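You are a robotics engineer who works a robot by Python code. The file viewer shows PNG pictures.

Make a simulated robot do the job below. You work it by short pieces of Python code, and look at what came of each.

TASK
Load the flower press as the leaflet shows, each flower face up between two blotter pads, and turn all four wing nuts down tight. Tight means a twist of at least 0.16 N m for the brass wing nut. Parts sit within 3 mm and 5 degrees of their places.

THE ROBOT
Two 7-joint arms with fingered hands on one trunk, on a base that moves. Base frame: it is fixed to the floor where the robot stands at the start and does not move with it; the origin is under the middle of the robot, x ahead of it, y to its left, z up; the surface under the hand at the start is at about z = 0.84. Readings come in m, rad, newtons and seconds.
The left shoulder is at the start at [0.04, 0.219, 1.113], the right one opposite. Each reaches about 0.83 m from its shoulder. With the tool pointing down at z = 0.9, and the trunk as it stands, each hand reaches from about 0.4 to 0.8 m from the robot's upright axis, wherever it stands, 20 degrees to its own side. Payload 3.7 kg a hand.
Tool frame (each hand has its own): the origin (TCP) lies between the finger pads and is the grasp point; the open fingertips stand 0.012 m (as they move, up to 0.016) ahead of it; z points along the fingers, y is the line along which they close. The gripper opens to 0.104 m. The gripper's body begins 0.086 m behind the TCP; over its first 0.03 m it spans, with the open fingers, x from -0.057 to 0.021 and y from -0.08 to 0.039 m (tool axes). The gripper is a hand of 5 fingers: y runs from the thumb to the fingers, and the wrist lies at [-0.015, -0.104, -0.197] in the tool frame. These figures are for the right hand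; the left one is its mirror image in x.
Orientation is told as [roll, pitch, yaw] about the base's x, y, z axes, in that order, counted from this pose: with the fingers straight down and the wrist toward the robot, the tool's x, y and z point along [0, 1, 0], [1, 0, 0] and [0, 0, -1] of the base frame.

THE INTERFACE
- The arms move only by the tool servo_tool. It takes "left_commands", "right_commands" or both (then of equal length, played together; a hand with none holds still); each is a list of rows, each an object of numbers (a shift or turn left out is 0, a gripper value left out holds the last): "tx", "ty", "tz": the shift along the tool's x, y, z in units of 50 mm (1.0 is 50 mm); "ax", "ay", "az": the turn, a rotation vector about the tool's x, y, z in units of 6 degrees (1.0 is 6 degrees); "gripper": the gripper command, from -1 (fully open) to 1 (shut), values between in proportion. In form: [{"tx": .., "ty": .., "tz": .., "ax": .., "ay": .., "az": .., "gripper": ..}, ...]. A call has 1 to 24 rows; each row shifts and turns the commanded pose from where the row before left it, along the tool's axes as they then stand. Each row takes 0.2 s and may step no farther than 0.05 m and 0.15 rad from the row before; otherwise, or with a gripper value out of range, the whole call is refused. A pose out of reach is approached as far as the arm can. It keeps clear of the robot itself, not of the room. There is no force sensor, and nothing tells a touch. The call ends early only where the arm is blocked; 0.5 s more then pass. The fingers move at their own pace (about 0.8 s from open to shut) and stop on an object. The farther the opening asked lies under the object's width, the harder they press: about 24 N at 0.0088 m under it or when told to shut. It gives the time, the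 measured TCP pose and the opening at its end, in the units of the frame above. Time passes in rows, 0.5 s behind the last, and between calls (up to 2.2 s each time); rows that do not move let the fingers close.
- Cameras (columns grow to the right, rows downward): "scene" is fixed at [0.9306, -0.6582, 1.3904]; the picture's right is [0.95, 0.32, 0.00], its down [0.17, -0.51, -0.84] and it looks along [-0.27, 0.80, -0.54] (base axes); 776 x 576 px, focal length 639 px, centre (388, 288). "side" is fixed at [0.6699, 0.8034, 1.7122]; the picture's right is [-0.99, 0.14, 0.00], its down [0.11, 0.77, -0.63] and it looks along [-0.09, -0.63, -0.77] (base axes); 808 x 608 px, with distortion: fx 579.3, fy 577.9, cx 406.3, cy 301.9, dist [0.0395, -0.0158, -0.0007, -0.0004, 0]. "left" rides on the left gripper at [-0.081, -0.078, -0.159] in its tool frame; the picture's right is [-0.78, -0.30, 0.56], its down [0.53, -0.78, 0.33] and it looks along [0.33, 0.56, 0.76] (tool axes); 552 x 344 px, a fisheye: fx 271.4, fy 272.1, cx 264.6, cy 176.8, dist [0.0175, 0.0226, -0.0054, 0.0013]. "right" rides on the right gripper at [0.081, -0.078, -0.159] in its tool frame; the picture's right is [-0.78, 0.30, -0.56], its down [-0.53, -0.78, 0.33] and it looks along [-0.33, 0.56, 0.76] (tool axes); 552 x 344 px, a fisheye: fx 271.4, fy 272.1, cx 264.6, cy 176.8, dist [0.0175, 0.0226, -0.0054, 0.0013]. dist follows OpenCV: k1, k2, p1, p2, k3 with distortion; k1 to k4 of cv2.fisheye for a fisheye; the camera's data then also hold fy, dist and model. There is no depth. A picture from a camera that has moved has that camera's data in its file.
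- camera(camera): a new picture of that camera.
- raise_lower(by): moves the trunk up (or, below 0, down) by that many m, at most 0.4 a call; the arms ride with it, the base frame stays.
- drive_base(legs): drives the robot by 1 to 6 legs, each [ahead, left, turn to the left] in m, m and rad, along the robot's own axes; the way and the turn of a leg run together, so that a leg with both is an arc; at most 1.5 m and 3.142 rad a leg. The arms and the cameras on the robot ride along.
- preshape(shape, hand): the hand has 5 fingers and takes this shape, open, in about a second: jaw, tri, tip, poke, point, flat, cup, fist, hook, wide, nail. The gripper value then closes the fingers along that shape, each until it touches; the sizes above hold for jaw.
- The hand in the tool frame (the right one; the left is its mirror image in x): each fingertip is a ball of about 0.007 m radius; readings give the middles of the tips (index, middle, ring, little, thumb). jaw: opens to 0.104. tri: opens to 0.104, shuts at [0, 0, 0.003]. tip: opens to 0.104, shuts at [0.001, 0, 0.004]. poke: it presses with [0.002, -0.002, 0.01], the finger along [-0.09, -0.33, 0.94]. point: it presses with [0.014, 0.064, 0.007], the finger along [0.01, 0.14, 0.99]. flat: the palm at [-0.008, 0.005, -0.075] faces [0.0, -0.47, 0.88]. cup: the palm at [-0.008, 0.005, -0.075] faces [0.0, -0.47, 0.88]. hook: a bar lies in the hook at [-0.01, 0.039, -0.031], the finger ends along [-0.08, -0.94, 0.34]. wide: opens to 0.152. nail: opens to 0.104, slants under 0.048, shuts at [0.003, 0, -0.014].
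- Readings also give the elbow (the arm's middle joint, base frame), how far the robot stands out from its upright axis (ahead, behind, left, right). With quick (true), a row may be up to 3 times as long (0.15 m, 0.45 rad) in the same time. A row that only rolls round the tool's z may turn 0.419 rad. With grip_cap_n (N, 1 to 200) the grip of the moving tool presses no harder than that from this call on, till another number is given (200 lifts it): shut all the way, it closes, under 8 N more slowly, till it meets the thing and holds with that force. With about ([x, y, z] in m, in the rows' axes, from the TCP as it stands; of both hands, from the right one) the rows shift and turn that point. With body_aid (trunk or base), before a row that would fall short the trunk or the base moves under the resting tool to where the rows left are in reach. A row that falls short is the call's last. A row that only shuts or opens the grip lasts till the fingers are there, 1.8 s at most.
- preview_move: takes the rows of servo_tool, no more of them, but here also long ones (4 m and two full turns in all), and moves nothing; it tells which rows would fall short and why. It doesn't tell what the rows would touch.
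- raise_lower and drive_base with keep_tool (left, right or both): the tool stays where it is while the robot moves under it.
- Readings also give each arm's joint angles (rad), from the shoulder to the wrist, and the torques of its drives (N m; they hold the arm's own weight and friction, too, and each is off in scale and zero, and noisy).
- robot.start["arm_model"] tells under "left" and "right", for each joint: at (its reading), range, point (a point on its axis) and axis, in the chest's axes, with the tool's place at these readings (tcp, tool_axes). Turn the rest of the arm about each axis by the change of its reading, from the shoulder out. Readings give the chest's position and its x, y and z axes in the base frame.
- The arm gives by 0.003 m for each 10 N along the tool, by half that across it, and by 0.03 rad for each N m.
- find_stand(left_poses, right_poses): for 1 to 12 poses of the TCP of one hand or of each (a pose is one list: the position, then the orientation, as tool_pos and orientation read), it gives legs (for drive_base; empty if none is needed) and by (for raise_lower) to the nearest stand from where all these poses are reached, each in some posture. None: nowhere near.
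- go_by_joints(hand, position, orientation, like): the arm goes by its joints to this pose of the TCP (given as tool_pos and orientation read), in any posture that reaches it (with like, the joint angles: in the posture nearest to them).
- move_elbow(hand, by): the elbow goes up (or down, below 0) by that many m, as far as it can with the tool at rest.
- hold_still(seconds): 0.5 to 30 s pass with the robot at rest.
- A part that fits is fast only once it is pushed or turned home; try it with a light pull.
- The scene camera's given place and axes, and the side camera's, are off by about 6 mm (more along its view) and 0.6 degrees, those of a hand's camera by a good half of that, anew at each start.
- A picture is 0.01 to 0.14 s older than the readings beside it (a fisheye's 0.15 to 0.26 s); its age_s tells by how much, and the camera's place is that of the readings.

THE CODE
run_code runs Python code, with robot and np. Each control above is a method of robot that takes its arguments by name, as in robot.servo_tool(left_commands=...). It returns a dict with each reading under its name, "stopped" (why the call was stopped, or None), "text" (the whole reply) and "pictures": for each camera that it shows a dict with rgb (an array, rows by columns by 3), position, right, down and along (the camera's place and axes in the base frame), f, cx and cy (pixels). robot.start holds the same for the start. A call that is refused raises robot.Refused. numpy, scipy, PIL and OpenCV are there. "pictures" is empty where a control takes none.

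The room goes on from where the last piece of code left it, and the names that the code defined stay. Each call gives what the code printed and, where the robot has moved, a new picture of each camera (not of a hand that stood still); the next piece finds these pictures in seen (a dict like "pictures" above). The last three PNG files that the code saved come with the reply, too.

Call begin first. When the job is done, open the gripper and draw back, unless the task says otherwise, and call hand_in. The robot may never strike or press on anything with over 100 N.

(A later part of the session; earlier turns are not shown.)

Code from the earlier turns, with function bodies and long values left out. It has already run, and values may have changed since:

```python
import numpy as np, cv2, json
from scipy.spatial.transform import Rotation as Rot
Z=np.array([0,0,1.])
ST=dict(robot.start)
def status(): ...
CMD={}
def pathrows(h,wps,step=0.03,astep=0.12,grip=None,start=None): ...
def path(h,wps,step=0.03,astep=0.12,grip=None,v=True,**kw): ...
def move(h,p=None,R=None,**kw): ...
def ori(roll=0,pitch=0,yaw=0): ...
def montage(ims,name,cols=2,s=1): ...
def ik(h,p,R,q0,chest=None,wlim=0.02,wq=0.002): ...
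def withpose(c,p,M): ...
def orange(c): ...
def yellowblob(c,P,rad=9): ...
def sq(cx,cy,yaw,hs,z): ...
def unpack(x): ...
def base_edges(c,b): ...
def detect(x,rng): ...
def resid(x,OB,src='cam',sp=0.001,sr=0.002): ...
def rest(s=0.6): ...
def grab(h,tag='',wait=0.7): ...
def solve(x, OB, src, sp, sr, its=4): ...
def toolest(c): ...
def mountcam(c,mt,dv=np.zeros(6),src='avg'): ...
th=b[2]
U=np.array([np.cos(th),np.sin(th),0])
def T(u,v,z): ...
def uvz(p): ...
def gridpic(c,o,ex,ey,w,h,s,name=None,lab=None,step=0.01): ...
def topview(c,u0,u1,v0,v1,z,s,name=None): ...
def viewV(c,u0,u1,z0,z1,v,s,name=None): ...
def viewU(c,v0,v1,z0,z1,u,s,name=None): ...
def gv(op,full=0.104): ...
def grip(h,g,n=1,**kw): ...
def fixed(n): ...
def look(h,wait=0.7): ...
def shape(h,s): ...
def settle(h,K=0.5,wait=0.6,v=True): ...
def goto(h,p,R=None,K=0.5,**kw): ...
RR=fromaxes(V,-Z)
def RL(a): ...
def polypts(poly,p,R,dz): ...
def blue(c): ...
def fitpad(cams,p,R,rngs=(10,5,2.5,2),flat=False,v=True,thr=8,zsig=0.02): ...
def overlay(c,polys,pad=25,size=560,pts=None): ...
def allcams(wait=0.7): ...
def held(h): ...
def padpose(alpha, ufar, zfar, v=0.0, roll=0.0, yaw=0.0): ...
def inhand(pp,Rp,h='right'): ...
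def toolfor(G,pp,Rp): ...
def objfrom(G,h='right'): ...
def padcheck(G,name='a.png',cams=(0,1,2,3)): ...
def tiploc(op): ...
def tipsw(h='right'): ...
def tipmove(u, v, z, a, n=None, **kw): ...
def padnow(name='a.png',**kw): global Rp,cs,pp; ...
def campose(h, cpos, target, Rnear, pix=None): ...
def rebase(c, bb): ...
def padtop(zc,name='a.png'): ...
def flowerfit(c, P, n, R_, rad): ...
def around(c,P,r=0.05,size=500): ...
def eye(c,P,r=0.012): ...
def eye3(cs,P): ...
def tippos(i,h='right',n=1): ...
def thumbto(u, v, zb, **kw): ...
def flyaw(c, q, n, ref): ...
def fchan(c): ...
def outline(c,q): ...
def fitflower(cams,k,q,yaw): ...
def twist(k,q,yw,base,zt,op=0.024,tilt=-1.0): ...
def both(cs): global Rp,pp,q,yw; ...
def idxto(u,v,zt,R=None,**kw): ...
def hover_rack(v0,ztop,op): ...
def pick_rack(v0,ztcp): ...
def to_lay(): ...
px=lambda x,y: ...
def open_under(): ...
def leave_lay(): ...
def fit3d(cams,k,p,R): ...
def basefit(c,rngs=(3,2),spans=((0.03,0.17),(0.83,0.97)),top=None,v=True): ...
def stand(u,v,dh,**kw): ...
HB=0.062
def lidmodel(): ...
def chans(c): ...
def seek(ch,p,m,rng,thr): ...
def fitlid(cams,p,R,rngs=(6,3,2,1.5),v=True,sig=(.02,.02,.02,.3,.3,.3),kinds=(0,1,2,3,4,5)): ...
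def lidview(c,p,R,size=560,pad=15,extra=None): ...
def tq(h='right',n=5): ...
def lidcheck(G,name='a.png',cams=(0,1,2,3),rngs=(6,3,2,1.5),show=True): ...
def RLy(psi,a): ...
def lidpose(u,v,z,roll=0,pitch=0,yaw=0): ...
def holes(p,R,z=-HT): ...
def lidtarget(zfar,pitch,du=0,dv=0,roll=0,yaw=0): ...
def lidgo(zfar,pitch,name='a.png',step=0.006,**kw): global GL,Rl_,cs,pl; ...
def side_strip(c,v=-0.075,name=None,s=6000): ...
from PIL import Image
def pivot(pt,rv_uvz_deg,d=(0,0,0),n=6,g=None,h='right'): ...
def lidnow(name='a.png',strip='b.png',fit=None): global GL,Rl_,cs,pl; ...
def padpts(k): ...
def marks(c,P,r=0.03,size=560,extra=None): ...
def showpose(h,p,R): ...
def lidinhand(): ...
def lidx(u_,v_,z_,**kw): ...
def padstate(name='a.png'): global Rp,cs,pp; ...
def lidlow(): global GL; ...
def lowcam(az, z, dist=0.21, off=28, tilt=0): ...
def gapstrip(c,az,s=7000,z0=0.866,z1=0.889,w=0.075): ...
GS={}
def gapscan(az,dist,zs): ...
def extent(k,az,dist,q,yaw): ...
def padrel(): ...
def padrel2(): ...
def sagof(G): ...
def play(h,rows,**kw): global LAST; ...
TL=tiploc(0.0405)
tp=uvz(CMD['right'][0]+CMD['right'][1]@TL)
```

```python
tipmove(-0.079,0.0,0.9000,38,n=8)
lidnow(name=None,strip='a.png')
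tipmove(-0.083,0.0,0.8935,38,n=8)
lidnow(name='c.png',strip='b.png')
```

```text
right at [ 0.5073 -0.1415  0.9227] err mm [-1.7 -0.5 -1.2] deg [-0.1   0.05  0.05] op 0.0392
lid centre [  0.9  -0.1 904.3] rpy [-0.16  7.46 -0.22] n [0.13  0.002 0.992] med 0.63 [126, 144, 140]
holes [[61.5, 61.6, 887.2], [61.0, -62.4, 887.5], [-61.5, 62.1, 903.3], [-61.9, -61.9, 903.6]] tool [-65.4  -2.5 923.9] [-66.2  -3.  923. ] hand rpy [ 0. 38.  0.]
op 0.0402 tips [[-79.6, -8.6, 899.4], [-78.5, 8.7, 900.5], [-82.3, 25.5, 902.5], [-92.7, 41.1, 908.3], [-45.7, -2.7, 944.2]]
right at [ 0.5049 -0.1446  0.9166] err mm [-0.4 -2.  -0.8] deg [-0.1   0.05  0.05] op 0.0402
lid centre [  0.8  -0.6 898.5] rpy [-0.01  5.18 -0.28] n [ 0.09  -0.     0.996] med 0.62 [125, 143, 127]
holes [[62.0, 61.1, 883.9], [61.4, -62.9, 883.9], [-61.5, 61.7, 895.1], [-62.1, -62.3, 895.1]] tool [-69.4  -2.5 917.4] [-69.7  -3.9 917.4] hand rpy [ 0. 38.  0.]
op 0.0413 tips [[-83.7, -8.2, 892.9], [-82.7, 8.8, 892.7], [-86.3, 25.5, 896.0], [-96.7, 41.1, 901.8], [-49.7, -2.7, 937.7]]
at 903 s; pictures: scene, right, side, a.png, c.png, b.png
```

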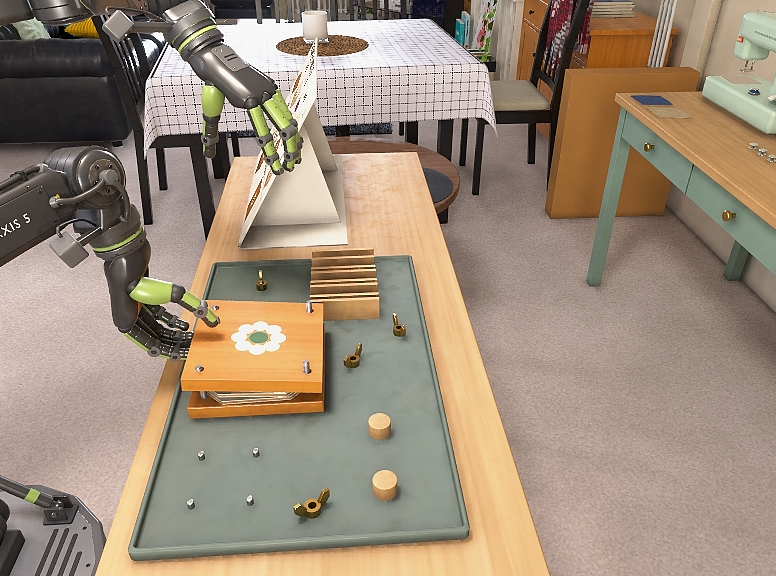

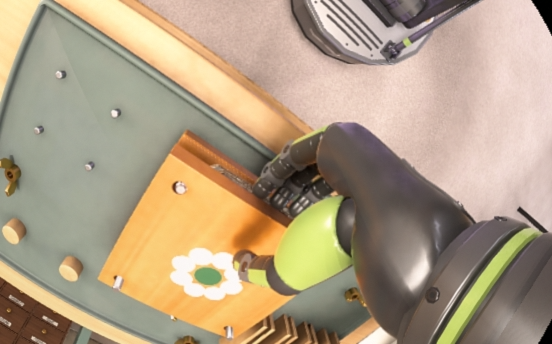

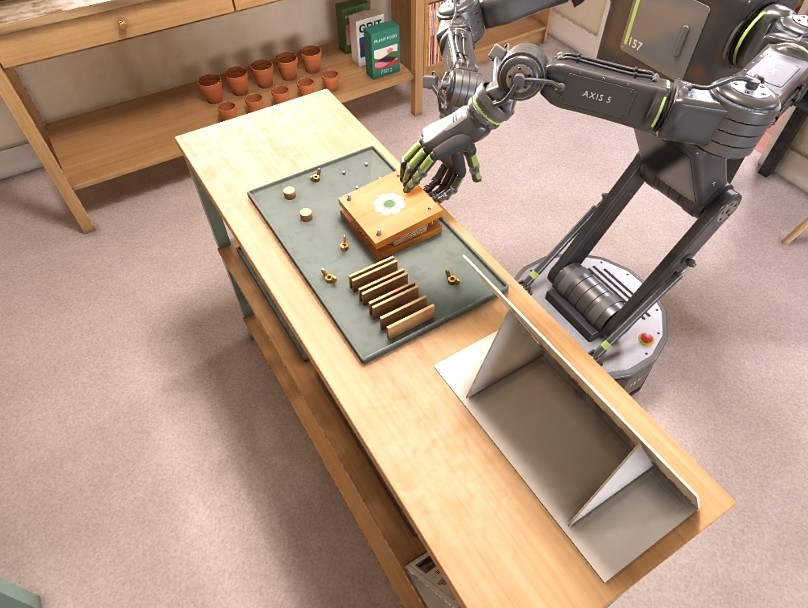

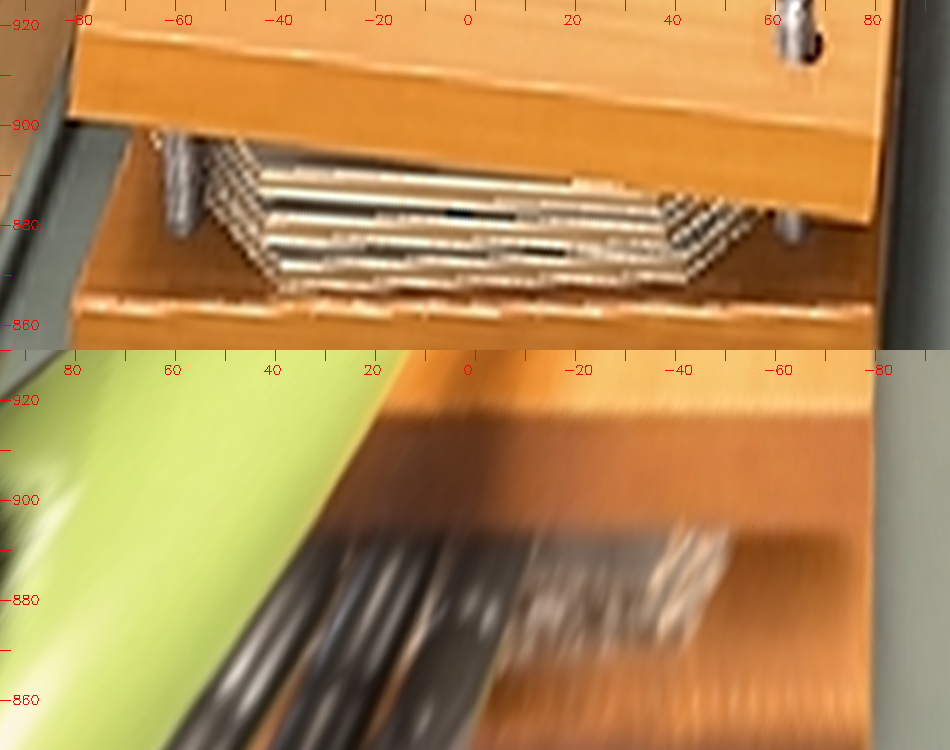

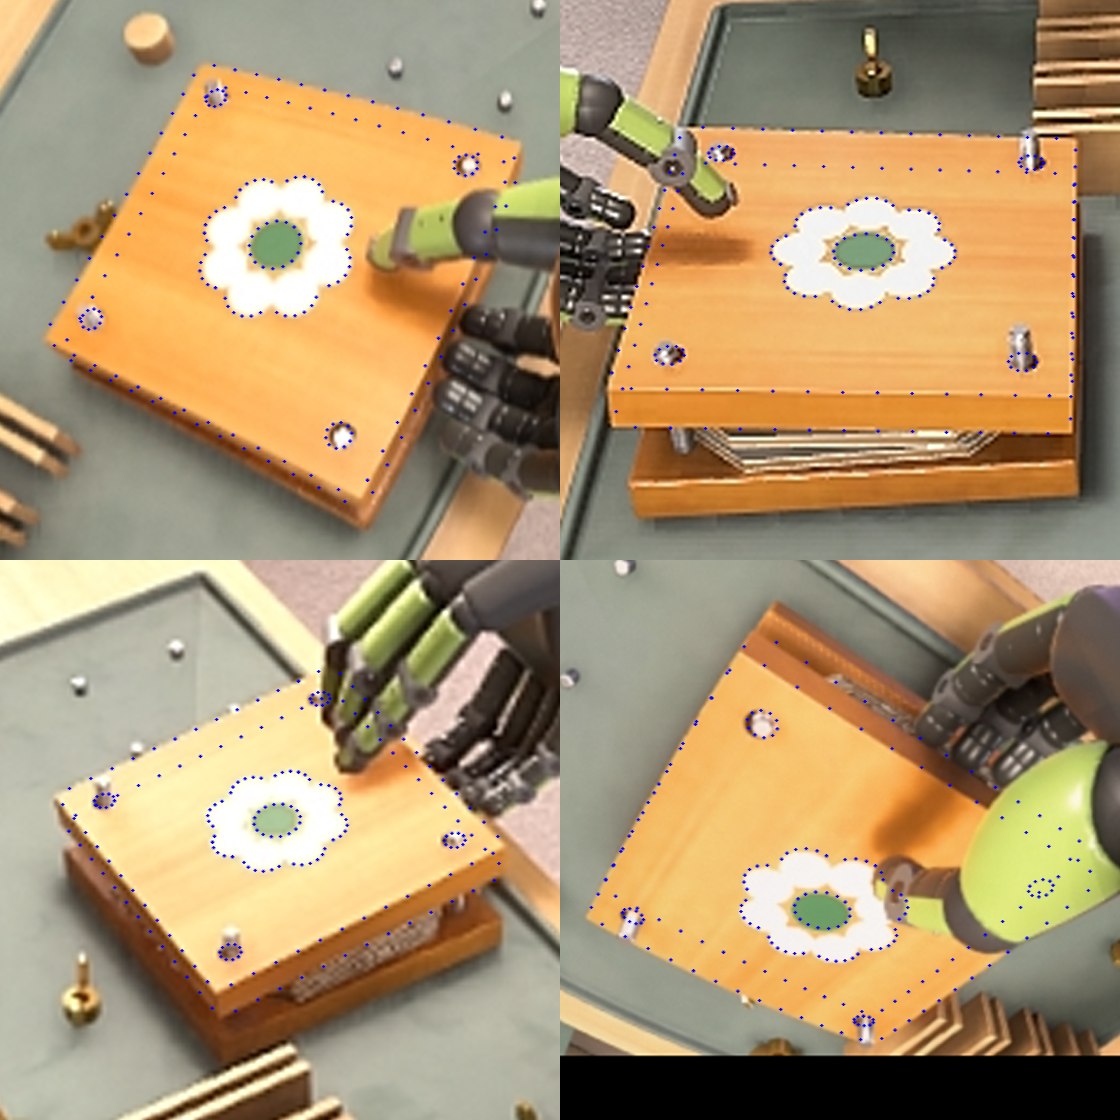

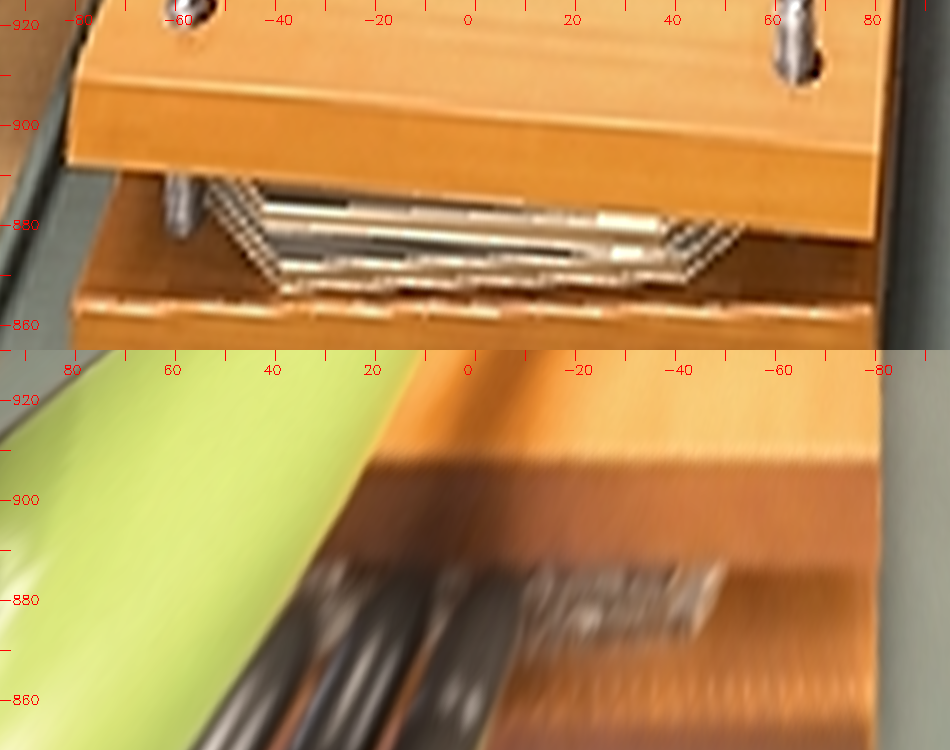

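```python
tipmove(-0.0845,0.0,0.886,38,n=10)
tipmove(-0.087,0.0,0.883,38,n=4)
tipmove(-0.095,0.0,0.885,38,n=4)
lidnow()
```

```text
right at [ 0.5041 -0.1439  0.9092] err mm [ 0.2 -0.7 -0.7] deg [-0.1   0.05  0.05] op 0.0398
right at [ 0.5016 -0.1436  0.9057] err mm [-0.   0.6 -1.2] deg [-0.1   0.05  0.05] op 0.0409
right at [ 0.4945 -0.1477  0.9076] err mm [ 0.2 -0.3 -1.3] deg [-0.04  0.08  0.02] op 0.0409
lid centre [  1.8  -0.8 895.7] rpy [-0.18  0.22 -0.24] n [0.004 0.003 1.   ] med 0.57 [121, 150, 134]
holes [[64.0, 60.9, 886.3], [63.5, -63.1, 886.7], [-60.0, 61.5, 886.7], [-60.5, -62.5, 887.1]] tool [-81.4  -2.5 908.9] [-80.4  -2.6 908.1] hand rpy [ 0. 38.  0.]
op 0.0409 tips [[-95.4, -8.6, 885.1], [-96.3, 10.1, 886.1], [-98.3, 25.5, 887.5], [-108.7, 41.1, 893.3], [-61.7, -2.7, 929.2]]
at 911 s; pictures: scene, right, side, a.png, b.png
```

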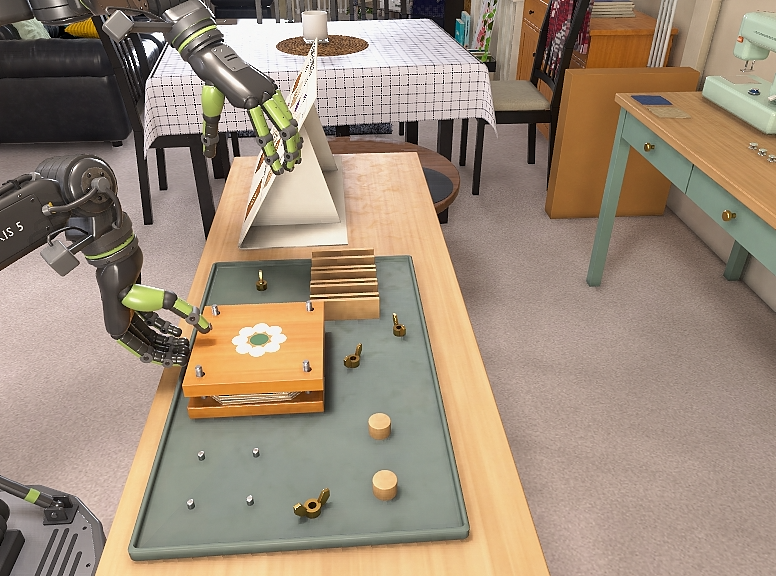

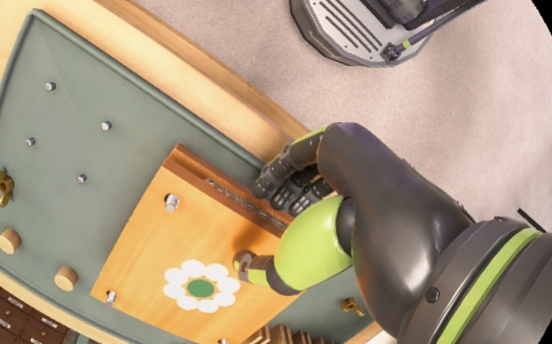

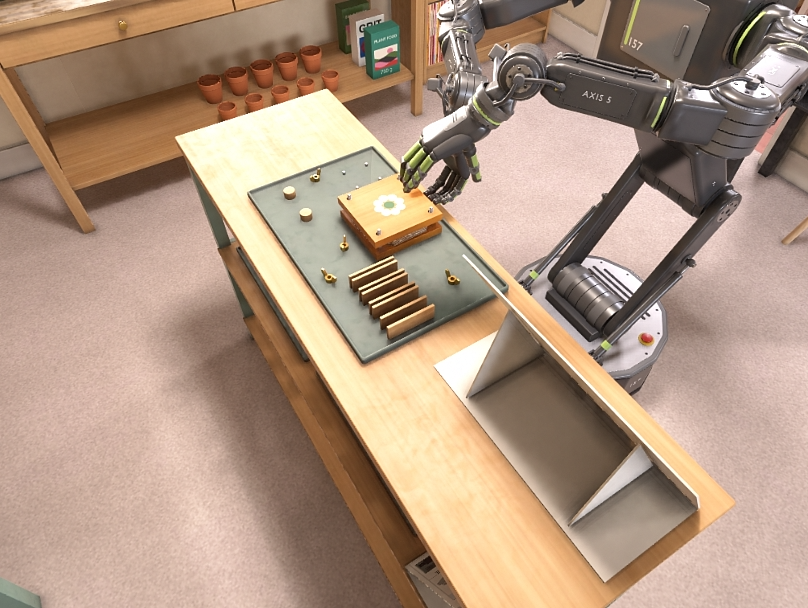

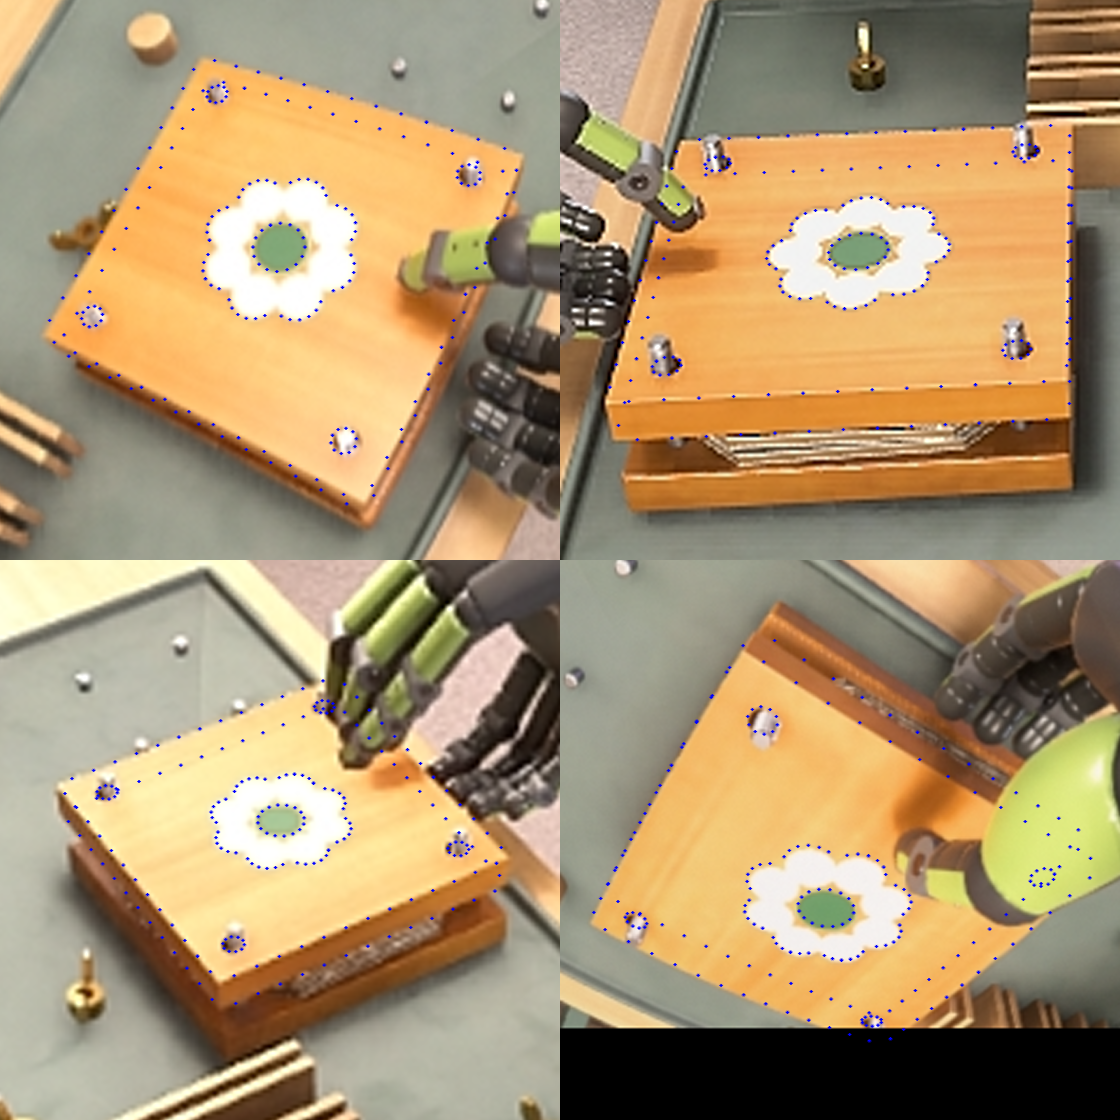

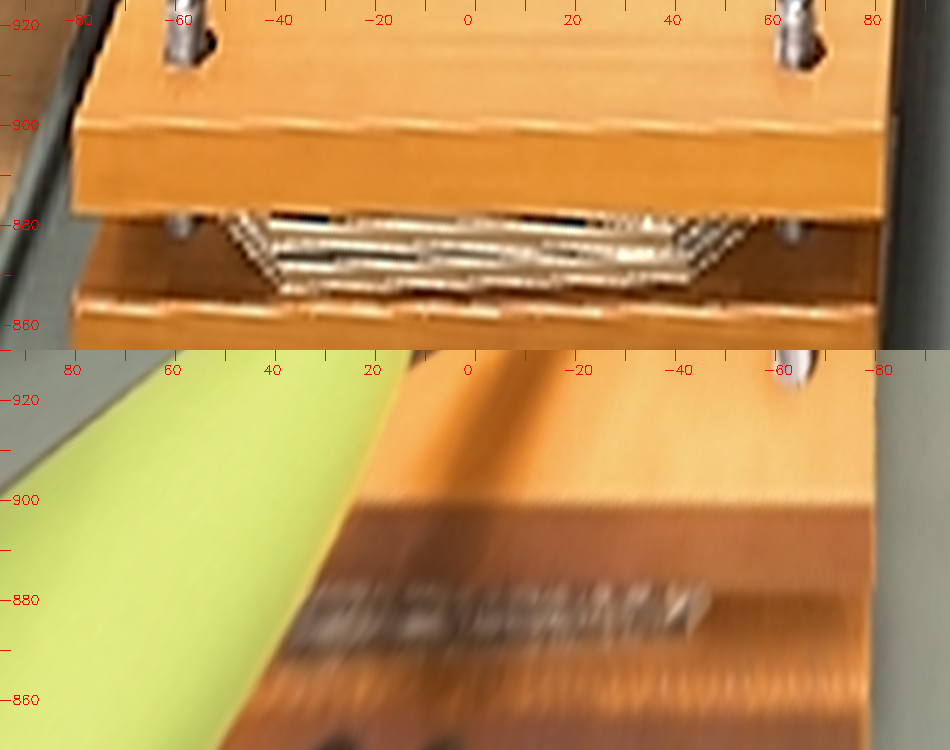

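```python
p,R=CMD['right']; path('right',[(p-0.012*U+0.03*Z,R),(p-0.012*U+0.09*Z,R),(T(-0.08,-0.12,1.05),R),(T(-0.10,-0.14,1.08),RR),(T(-0.10,-0.20,1.08),ori())],v=False)
move('left',T(-0.17,0.24,1.13),ori(0,0,-30),v=False)
stand(-0.50,0.05,0)
move('right',T(-0.03,-0.33,1.05),ori(),v=False)
shape('left','poke')
w=[(T(-0.02,0.06,1.08),ori(0,-35,-20)),lowcam(-45,0.99,0.215),lowcam(-45,0.90,0.215)]
t=robot.preview_move(left_commands=pathrows('left',w+[lowcam(-45,0.872,0.215)],0.1,0.3)[0])['text']; print(t[:100])
if t.startswith('every'):
    path('left',w,step=0.03,v=False); settle('left'); status()
    o=gapscan(-45,0.215,[0.8815,0.880,0.8745,0.873])
    Image.fromarray(np.vstack([gapstrip(c,-45) for c in o])).save('b.png')
    path('left',[lowcam(-45,0.90,0.215),lowcam(-22,0.90,0.175),lowcam(0,0.90,0.165)],step=0.025,v=False); settle('left',v=False)
    o=gapscan(0,0.165,[0.8815,0.880,0.8745,0.873])
    Image.fromarray(np.vstack([gapstrip(c,0) for c in o])).save('a.png')
```

```text
base [-0.4997  0.0555  0.    ] -0.1253179527626782 None
poke 0.0 [-0.0022  0.0051  0.0045  0.0087 -0.0029 -0.0443  0.0249 -0.0084 -0.0486  0.0386 -0.0081 -0.0568 -0.0109  0.0005 -0.0373]
every row is in reach
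left fingertips at the last pose, as now bent (base frame): [[0.543, -0.1, 0.9
left est [-18.1  27.7 980.3] err uvz [ 2.5 -0.8 -0.4] [-0.4  -0.06  0.02]
left [ 0.5399 -0.0935  0.9808] [ 90.2  -0.3 -83.4] op 0.0 poke q [ 1.415  0.576 -2.18   2.    -1.066 -0.836  0.796] elb [0.2234 0.2081 1.156 ]
right [ 0.6716 -0.4264  1.0519] [ 0.2  0.1 23.4] op 0.0409 jaw q [ 1.166  1.403 -0.984  1.969  1.244 -1.215  0.572] elb [ 0.3969 -0.7036  1.1932]
base [0.0875, -0.261, 0.408] chest [0.091, -0.2623, 1.2085] t 935.1 stopped None
at 949 s; pictures: scene, right, left, side, b.png, a.png
```

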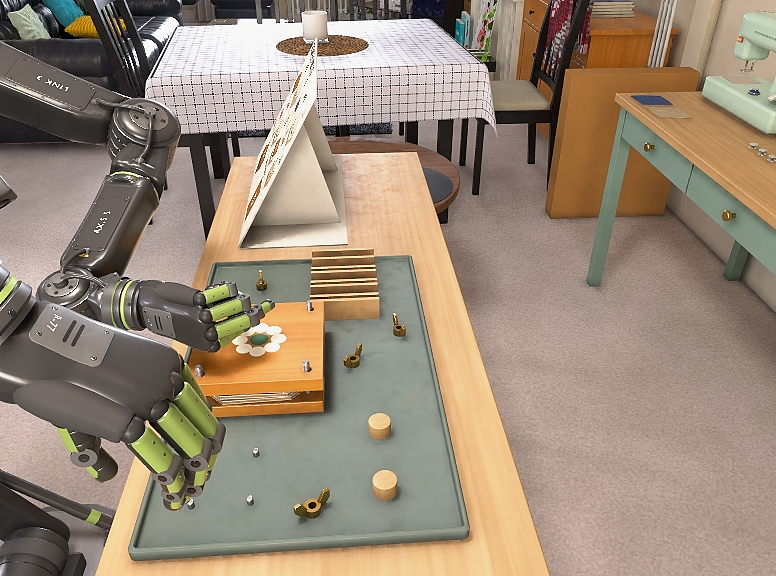

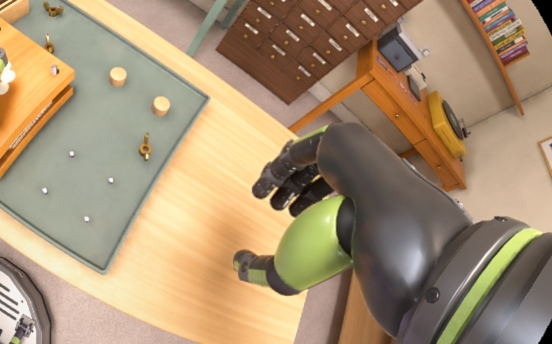

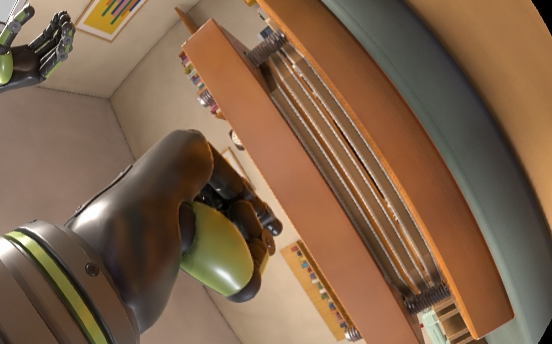

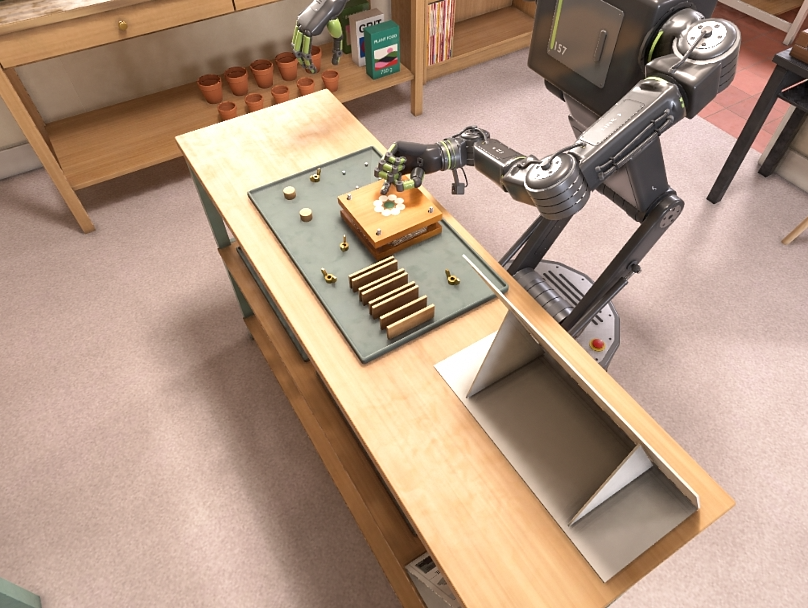

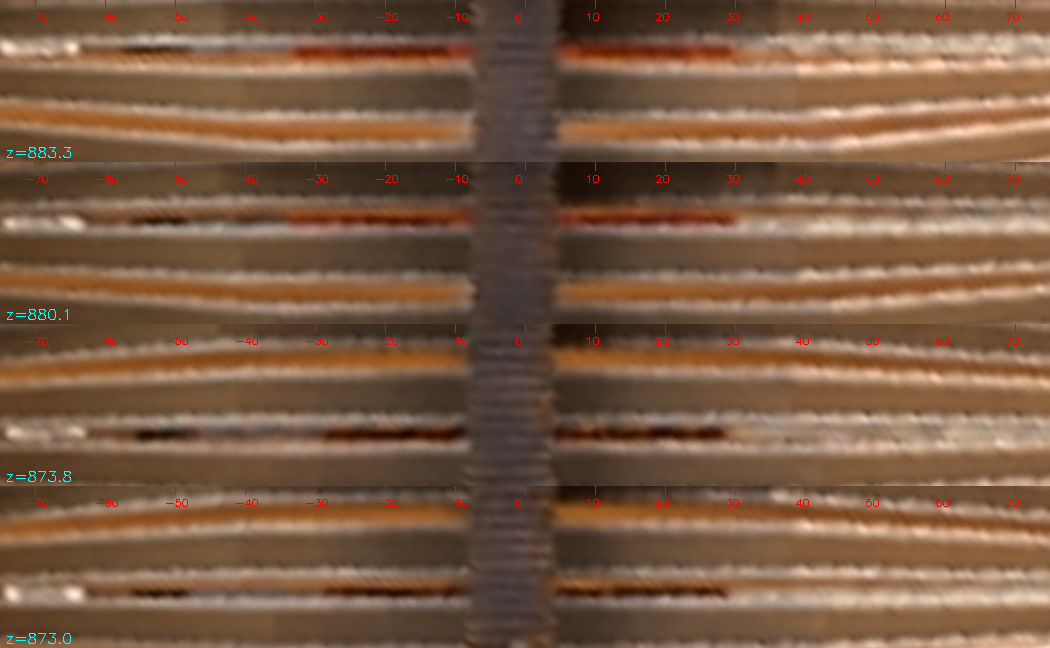

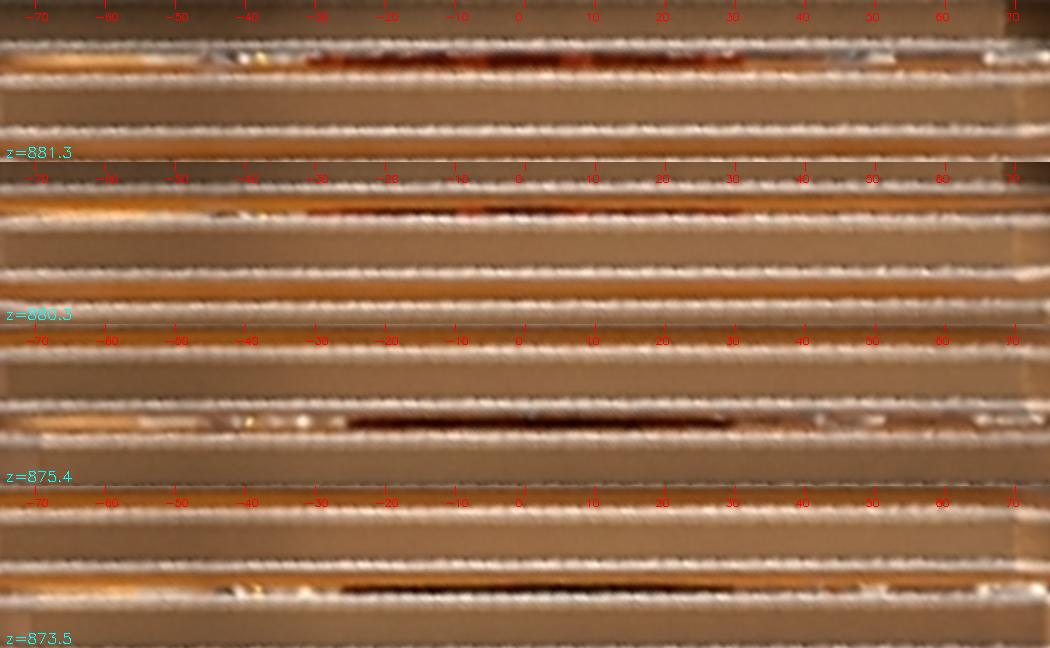

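```python
ims=[gapstrip(c,0,s=4800,z0=0.862,z1=0.892,w=0.12) for c in GS[0]]+[gapstrip(c,-45,s=4800,z0=0.862,z1=0.892,w=0.12) for c in GS[-45]]
Image.fromarray(np.vstack(ims)).save('a.png')
```

```text
at 949 s; pictures: a.png
```

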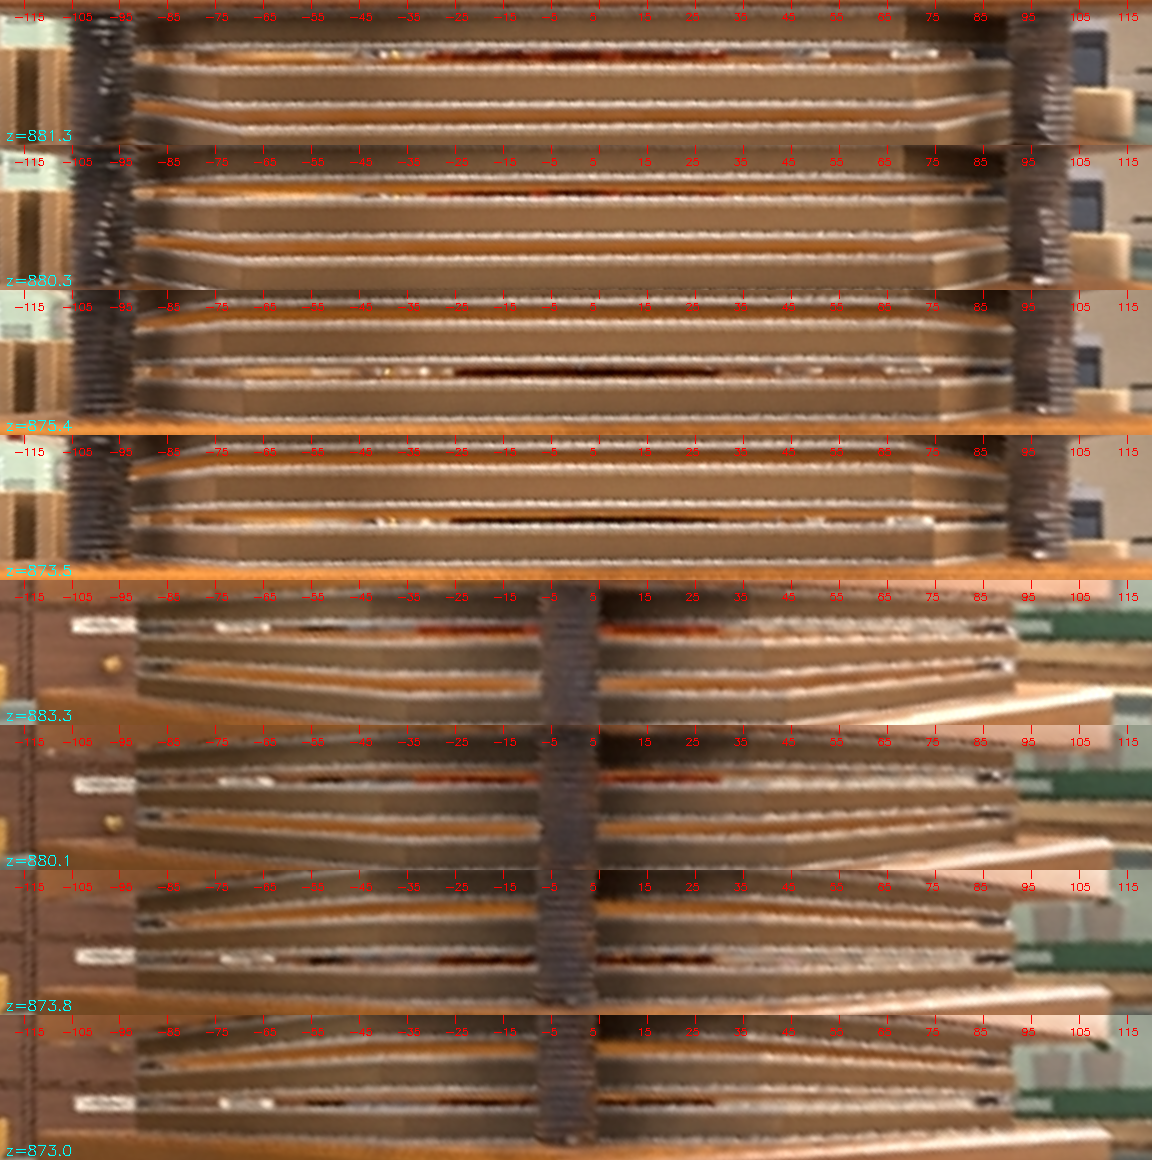

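```python
def lowcam2(az,target,dist,off=28,tilt=0):
    p,R=lowcam(az,target[2],dist,off,tilt); return p+(target-T(0,0,target[2])),R
ND=T(-0.019,0.204,0.872)
w=[lowcam(0,0.90,0.165),lowcam2(0,ND+0.03*Z,0.135),lowcam2(0,ND,0.135)]
t=robot.preview_move(left_commands=pathrows('left',w,0.1,0.3)[0])['text']; print(t[:100]); showpose('left',*w[-1])
if t.startswith('every'):
    path('left',w,step=0.03,v=False); cl=look('left'); print(uvz(cl['position']))
    viewU(cl,0.17,0.24,0.84,0.885,-0.019,15000,'a.png')
    CD1=cl
```

```text
every row is in reach
left fingertips at the last pose, as now bent (base frame): [[0.509, 0.092, 0.
tcp [0.026 0.21  0.953] box [-0.12   0.084  0.929] [0.071 0.275 1.011] z axis [0.88 0.47 0.  ] y axis [ 0.47 -0.88  0.  ]
[-0.1532  0.2035  0.8742]
at 951 s; pictures: scene, left, side, a.png
```

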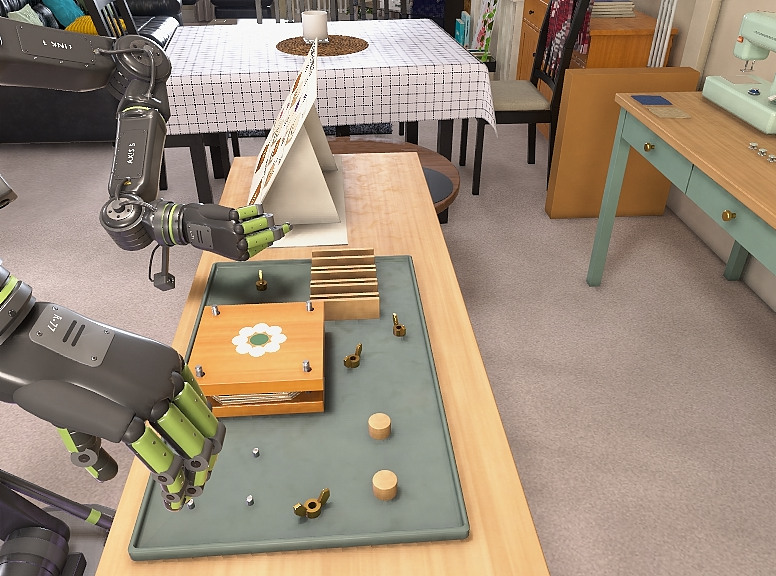

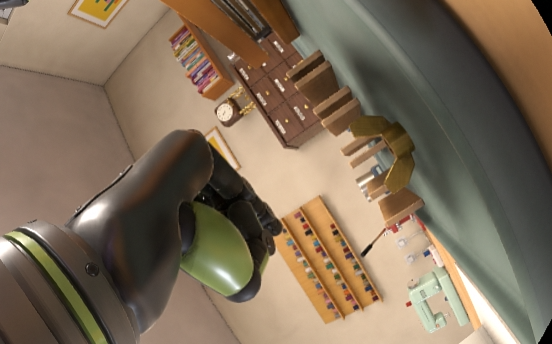

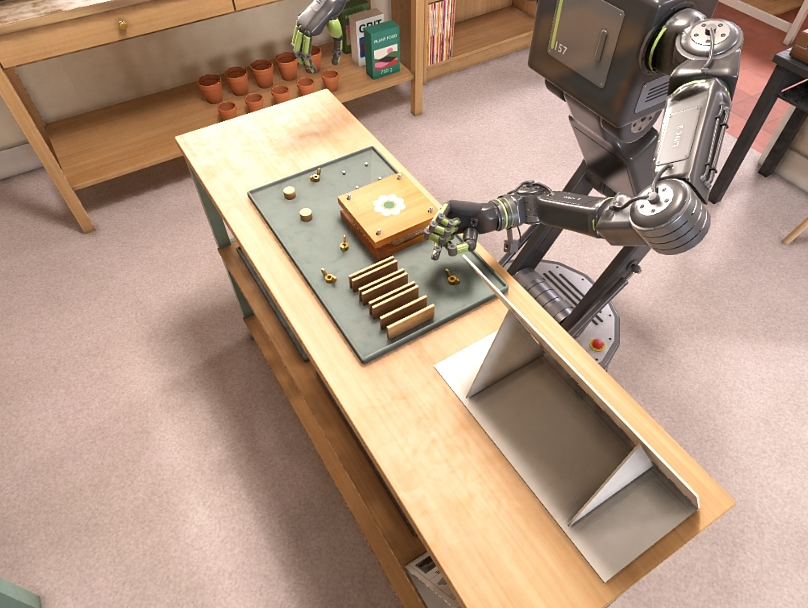

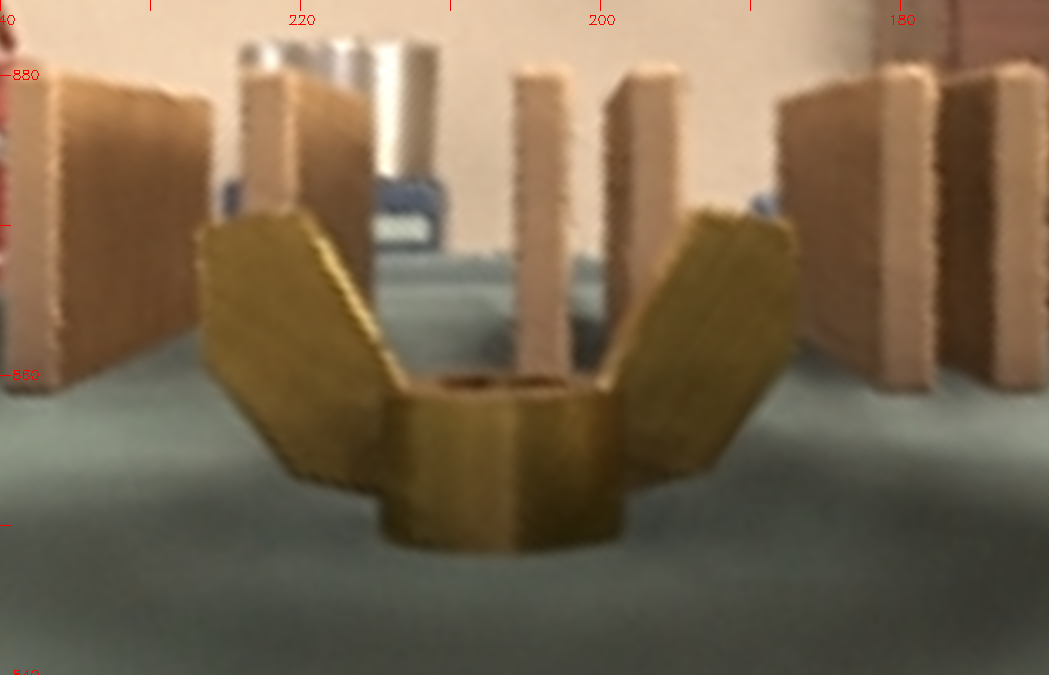

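```python
w=[lowcam2(0,ND+0.10*Z,0.135),(T(0.0,0.2,1.09),ori(0,-35,-20)),(T(0.06,0.24,1.0),ori(0,0,-20))]
t=robot.preview_move(left_commands=pathrows('left',w,0.1,0.3)[0])['text']; print(t[:100])
path('left',w,step=0.03,v=False); cl=look('left'); status()
shape('right','tri'); grip('right',gv(0.03))
move('right',T(0.10,-0.27,0.97),ori(),v=False); cr=look('right')
ZT=0.8485
NUTS={'A':(0.073,-0.218),'B':(0.119,0.017),'C':(0.184,0.078),'D':(-0.019,0.204)}
def nutview(c,uv,z,r=0.035,s=8000): return topview(c,uv[0]-r,uv[0]+r,uv[1]-r,uv[1]+r,z,s)
ims=[nutview(cr,NUTS['A'],ZT+0.01),nutview(cl,NUTS['D'],ZT+0.01)]
move('left',T(0.03,0.27,1.08),ori(0,0,-20),v=False)
move('right',T(0.12,-0.10,1.0),ori(0,-10,20),v=False); move('right',T(0.17,-0.02,0.98),ori(0,-15,20)); cr2=look('right')
ims+=[nutview(cr2,NUTS['B'],ZT+0.01),nutview(cr2,NUTS['C'],ZT+0.01)]
montage(ims,'a.png'); status()
```

```text
every row is in reach
left fingertips at the last pose, as now bent (base frame): [[0.526, 0.129, 0.
left [0.5284 0.1322 1.0002] [0.2 0.  3.6] op 0.0 poke q [ 1.557  0.867 -1.604  1.74   1.18  -0.986  0.648] elb [0.1489 0.2523 1.2096]
right [ 0.6705 -0.4271  1.0524] [ 0.2  0.1 23.4] op 0.0409 jaw q [ 1.009  1.389 -0.829  1.97   1.22  -1.227  0.565] elb [ 0.3955 -0.7035  1.1861]
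base [0.0875, -0.261, 0.408] chest [0.0899, -0.2613, 1.2157] t 957.6 stopped None
tri 0.1029 [ 0.0086  0.0543  0.004  -0.009   0.0586  0.0042 -0.0242 -0.0084 -0.0503 -0.0366 -0.008  -0.0571  0.0011 -0.0596  0.0022]
opening 0.0283 [ 0.0086  0.0225  0.0039 -0.0089  0.0219  0.0037 -0.0244 -0.0074 -0.0562 -0.0369 -0.0079 -0.0619 -0.0005 -0.0224  0.0034]
right at [ 0.734  -0.0625  0.9812] err mm [2.2 0.7 1.2] deg [-0.11 -0.12 -0.12] op 0.0282
left [0.4866 0.1462 1.0796] [0.1 0.  3.6] op 0.0 poke q [ 1.681  0.993 -1.511  1.855  1.332 -1.143  0.576] elb [0.1084 0.2627 1.2382]
right [ 0.7317 -0.0626  0.9822] [ -0.2 -15.   43.4] op 0.0282 tri q [ 1.117  0.408 -1.04   1.354  0.663 -0.962  0.522] elb [ 0.5007 -0.4405  1.0938]
base [0.0875, -0.261, 0.408] chest [0.0919, -0.2585, 1.215] t 969.6 stopped None
at 970 s; pictures: scene, right, left, side, a.png
```

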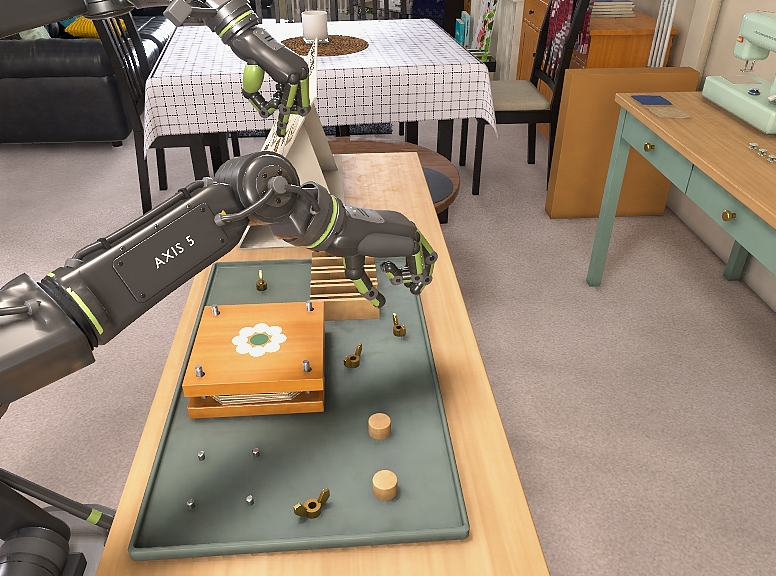

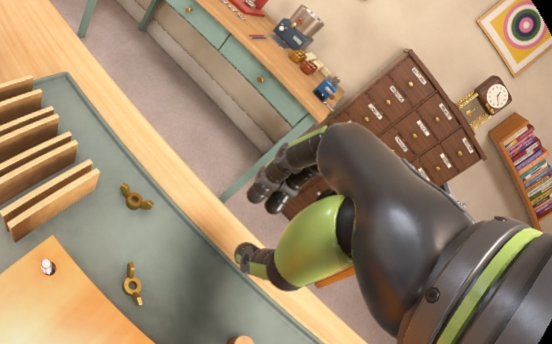

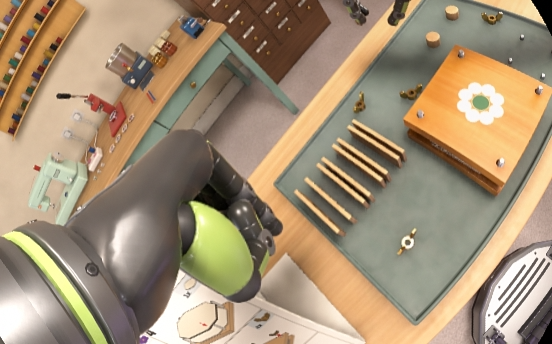

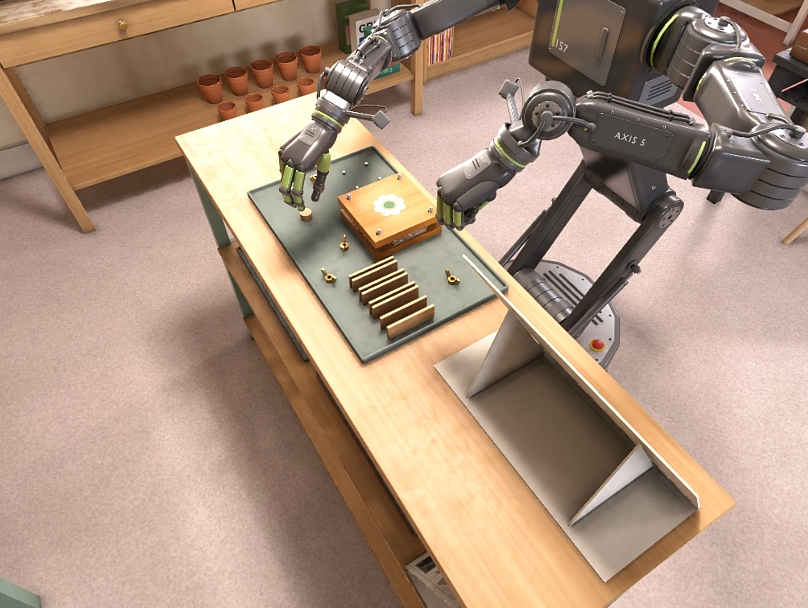

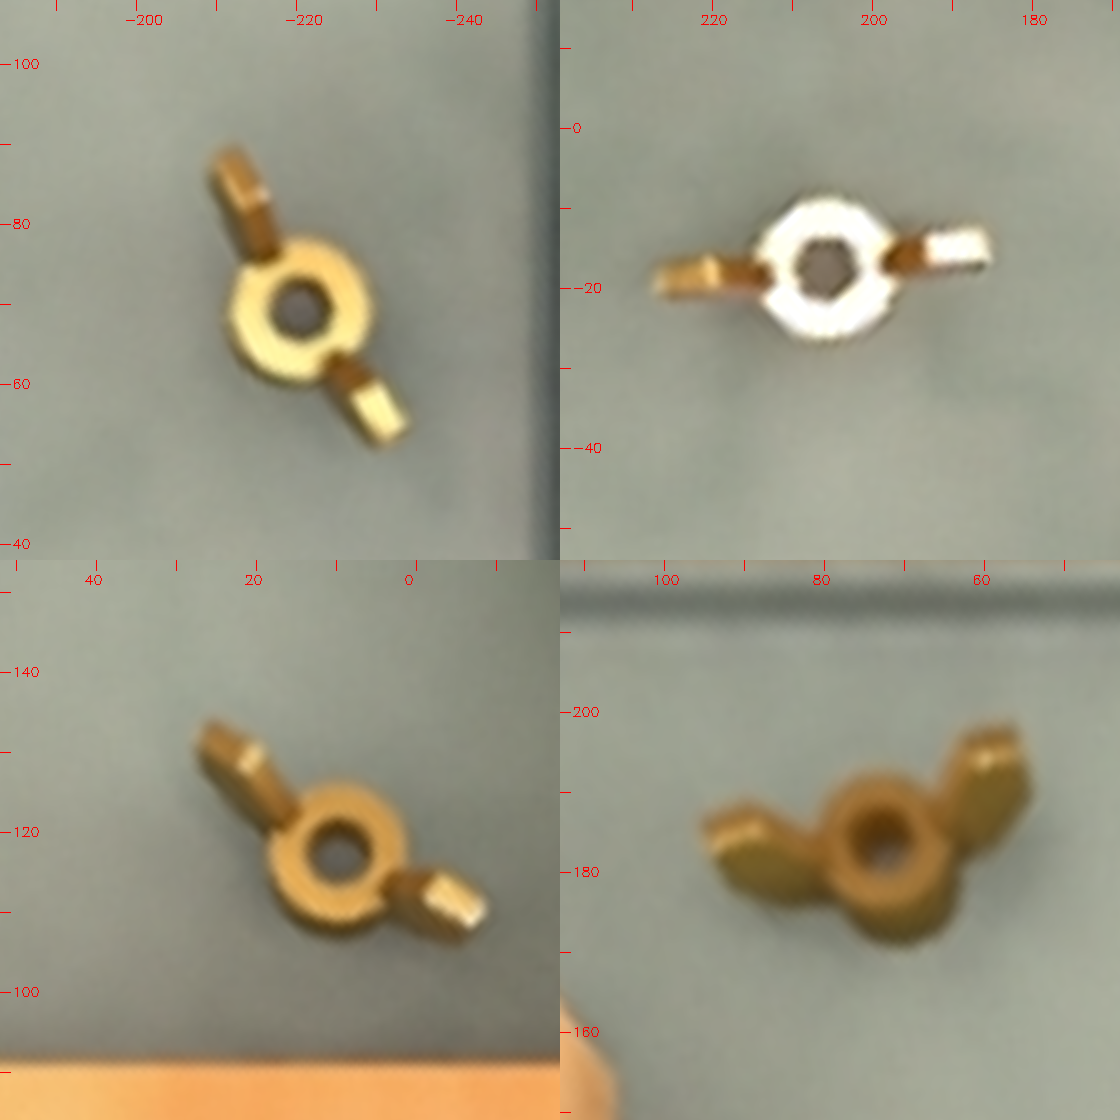

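```python
def chest_at(u,v,dh,z=1.215):
    Rc=Rot.from_euler('z',th+np.radians(dh)).as_matrix(); return T(u,v,z)+Rc@[0.004,0,0],Rc
def yawrange(p,ch,q0,y0=20,h='right'):
    q,e,a=ik(h,p,ori(0,0,y0),q0,ch); out=[]
    if e>0.003 or a>0.03: return None
    for sg in(-1,1):
        qq=q.copy(); y=y0
        while abs(y-y0)<260:
            q2,e,a=ik(h,p,ori(0,0,y+sg*10),qq,ch)
            if e>0.002 or a>0.02 or q2[3]<0.45 or abs(q2[5])>1.85: break
            qq=q2; y+=sg*10
        out.append(y)
    return out
q0=np.array(ST['right_joint angles'])
BOLTS={'FR':(HB,-HB),'FL':(HB,HB),'NR':(-HB,-HB),'NL':(-HB,HB)}
for st in [(-0.50,0.05,0,1.215),(-0.46,0.10,0,1.215),(-0.46,0.2,0,1.215),(-0.46,0.05,15,1.215),(-0.46,0.1,0,1.15)]:
    ch=chest_at(*st); print(st,{k:yawrange(T(*b,0.925),ch,q0) for k,b in BOLTS.items()})
```

```text
(-0.5, 0.05, 0, 1.215) {'FR': [-100, 120], 'FL': [-80, 110], 'NR': [-110, 230], 'NL': [-110, 180]}
(-0.46, 0.1, 0, 1.215) {'FR': [-140, 150], 'FL': [-90, 150], 'NR': [-80, 240], 'NL': [-110, 250]}
(-0.46, 0.2, 0, 1.215) {'FR': [-150, 140], 'FL': [-140, 150], 'NR': [-100, 230], 'NL': [-100, 250]}
(-0.46, 0.05, 15, 1.215) {'FR': [-120, 180], 'FL': [-120, 170], 'NR': [-60, 270], 'NL': [-60, 270]}
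(-0.46, 0.1, 0, 1.15) {'FR': [-120, 140], 'FL': [-90, 140], 'NR': [-110, 240], 'NL': [-120, 200]}
at 970 s; pictures: none, as the robot has not moved
```

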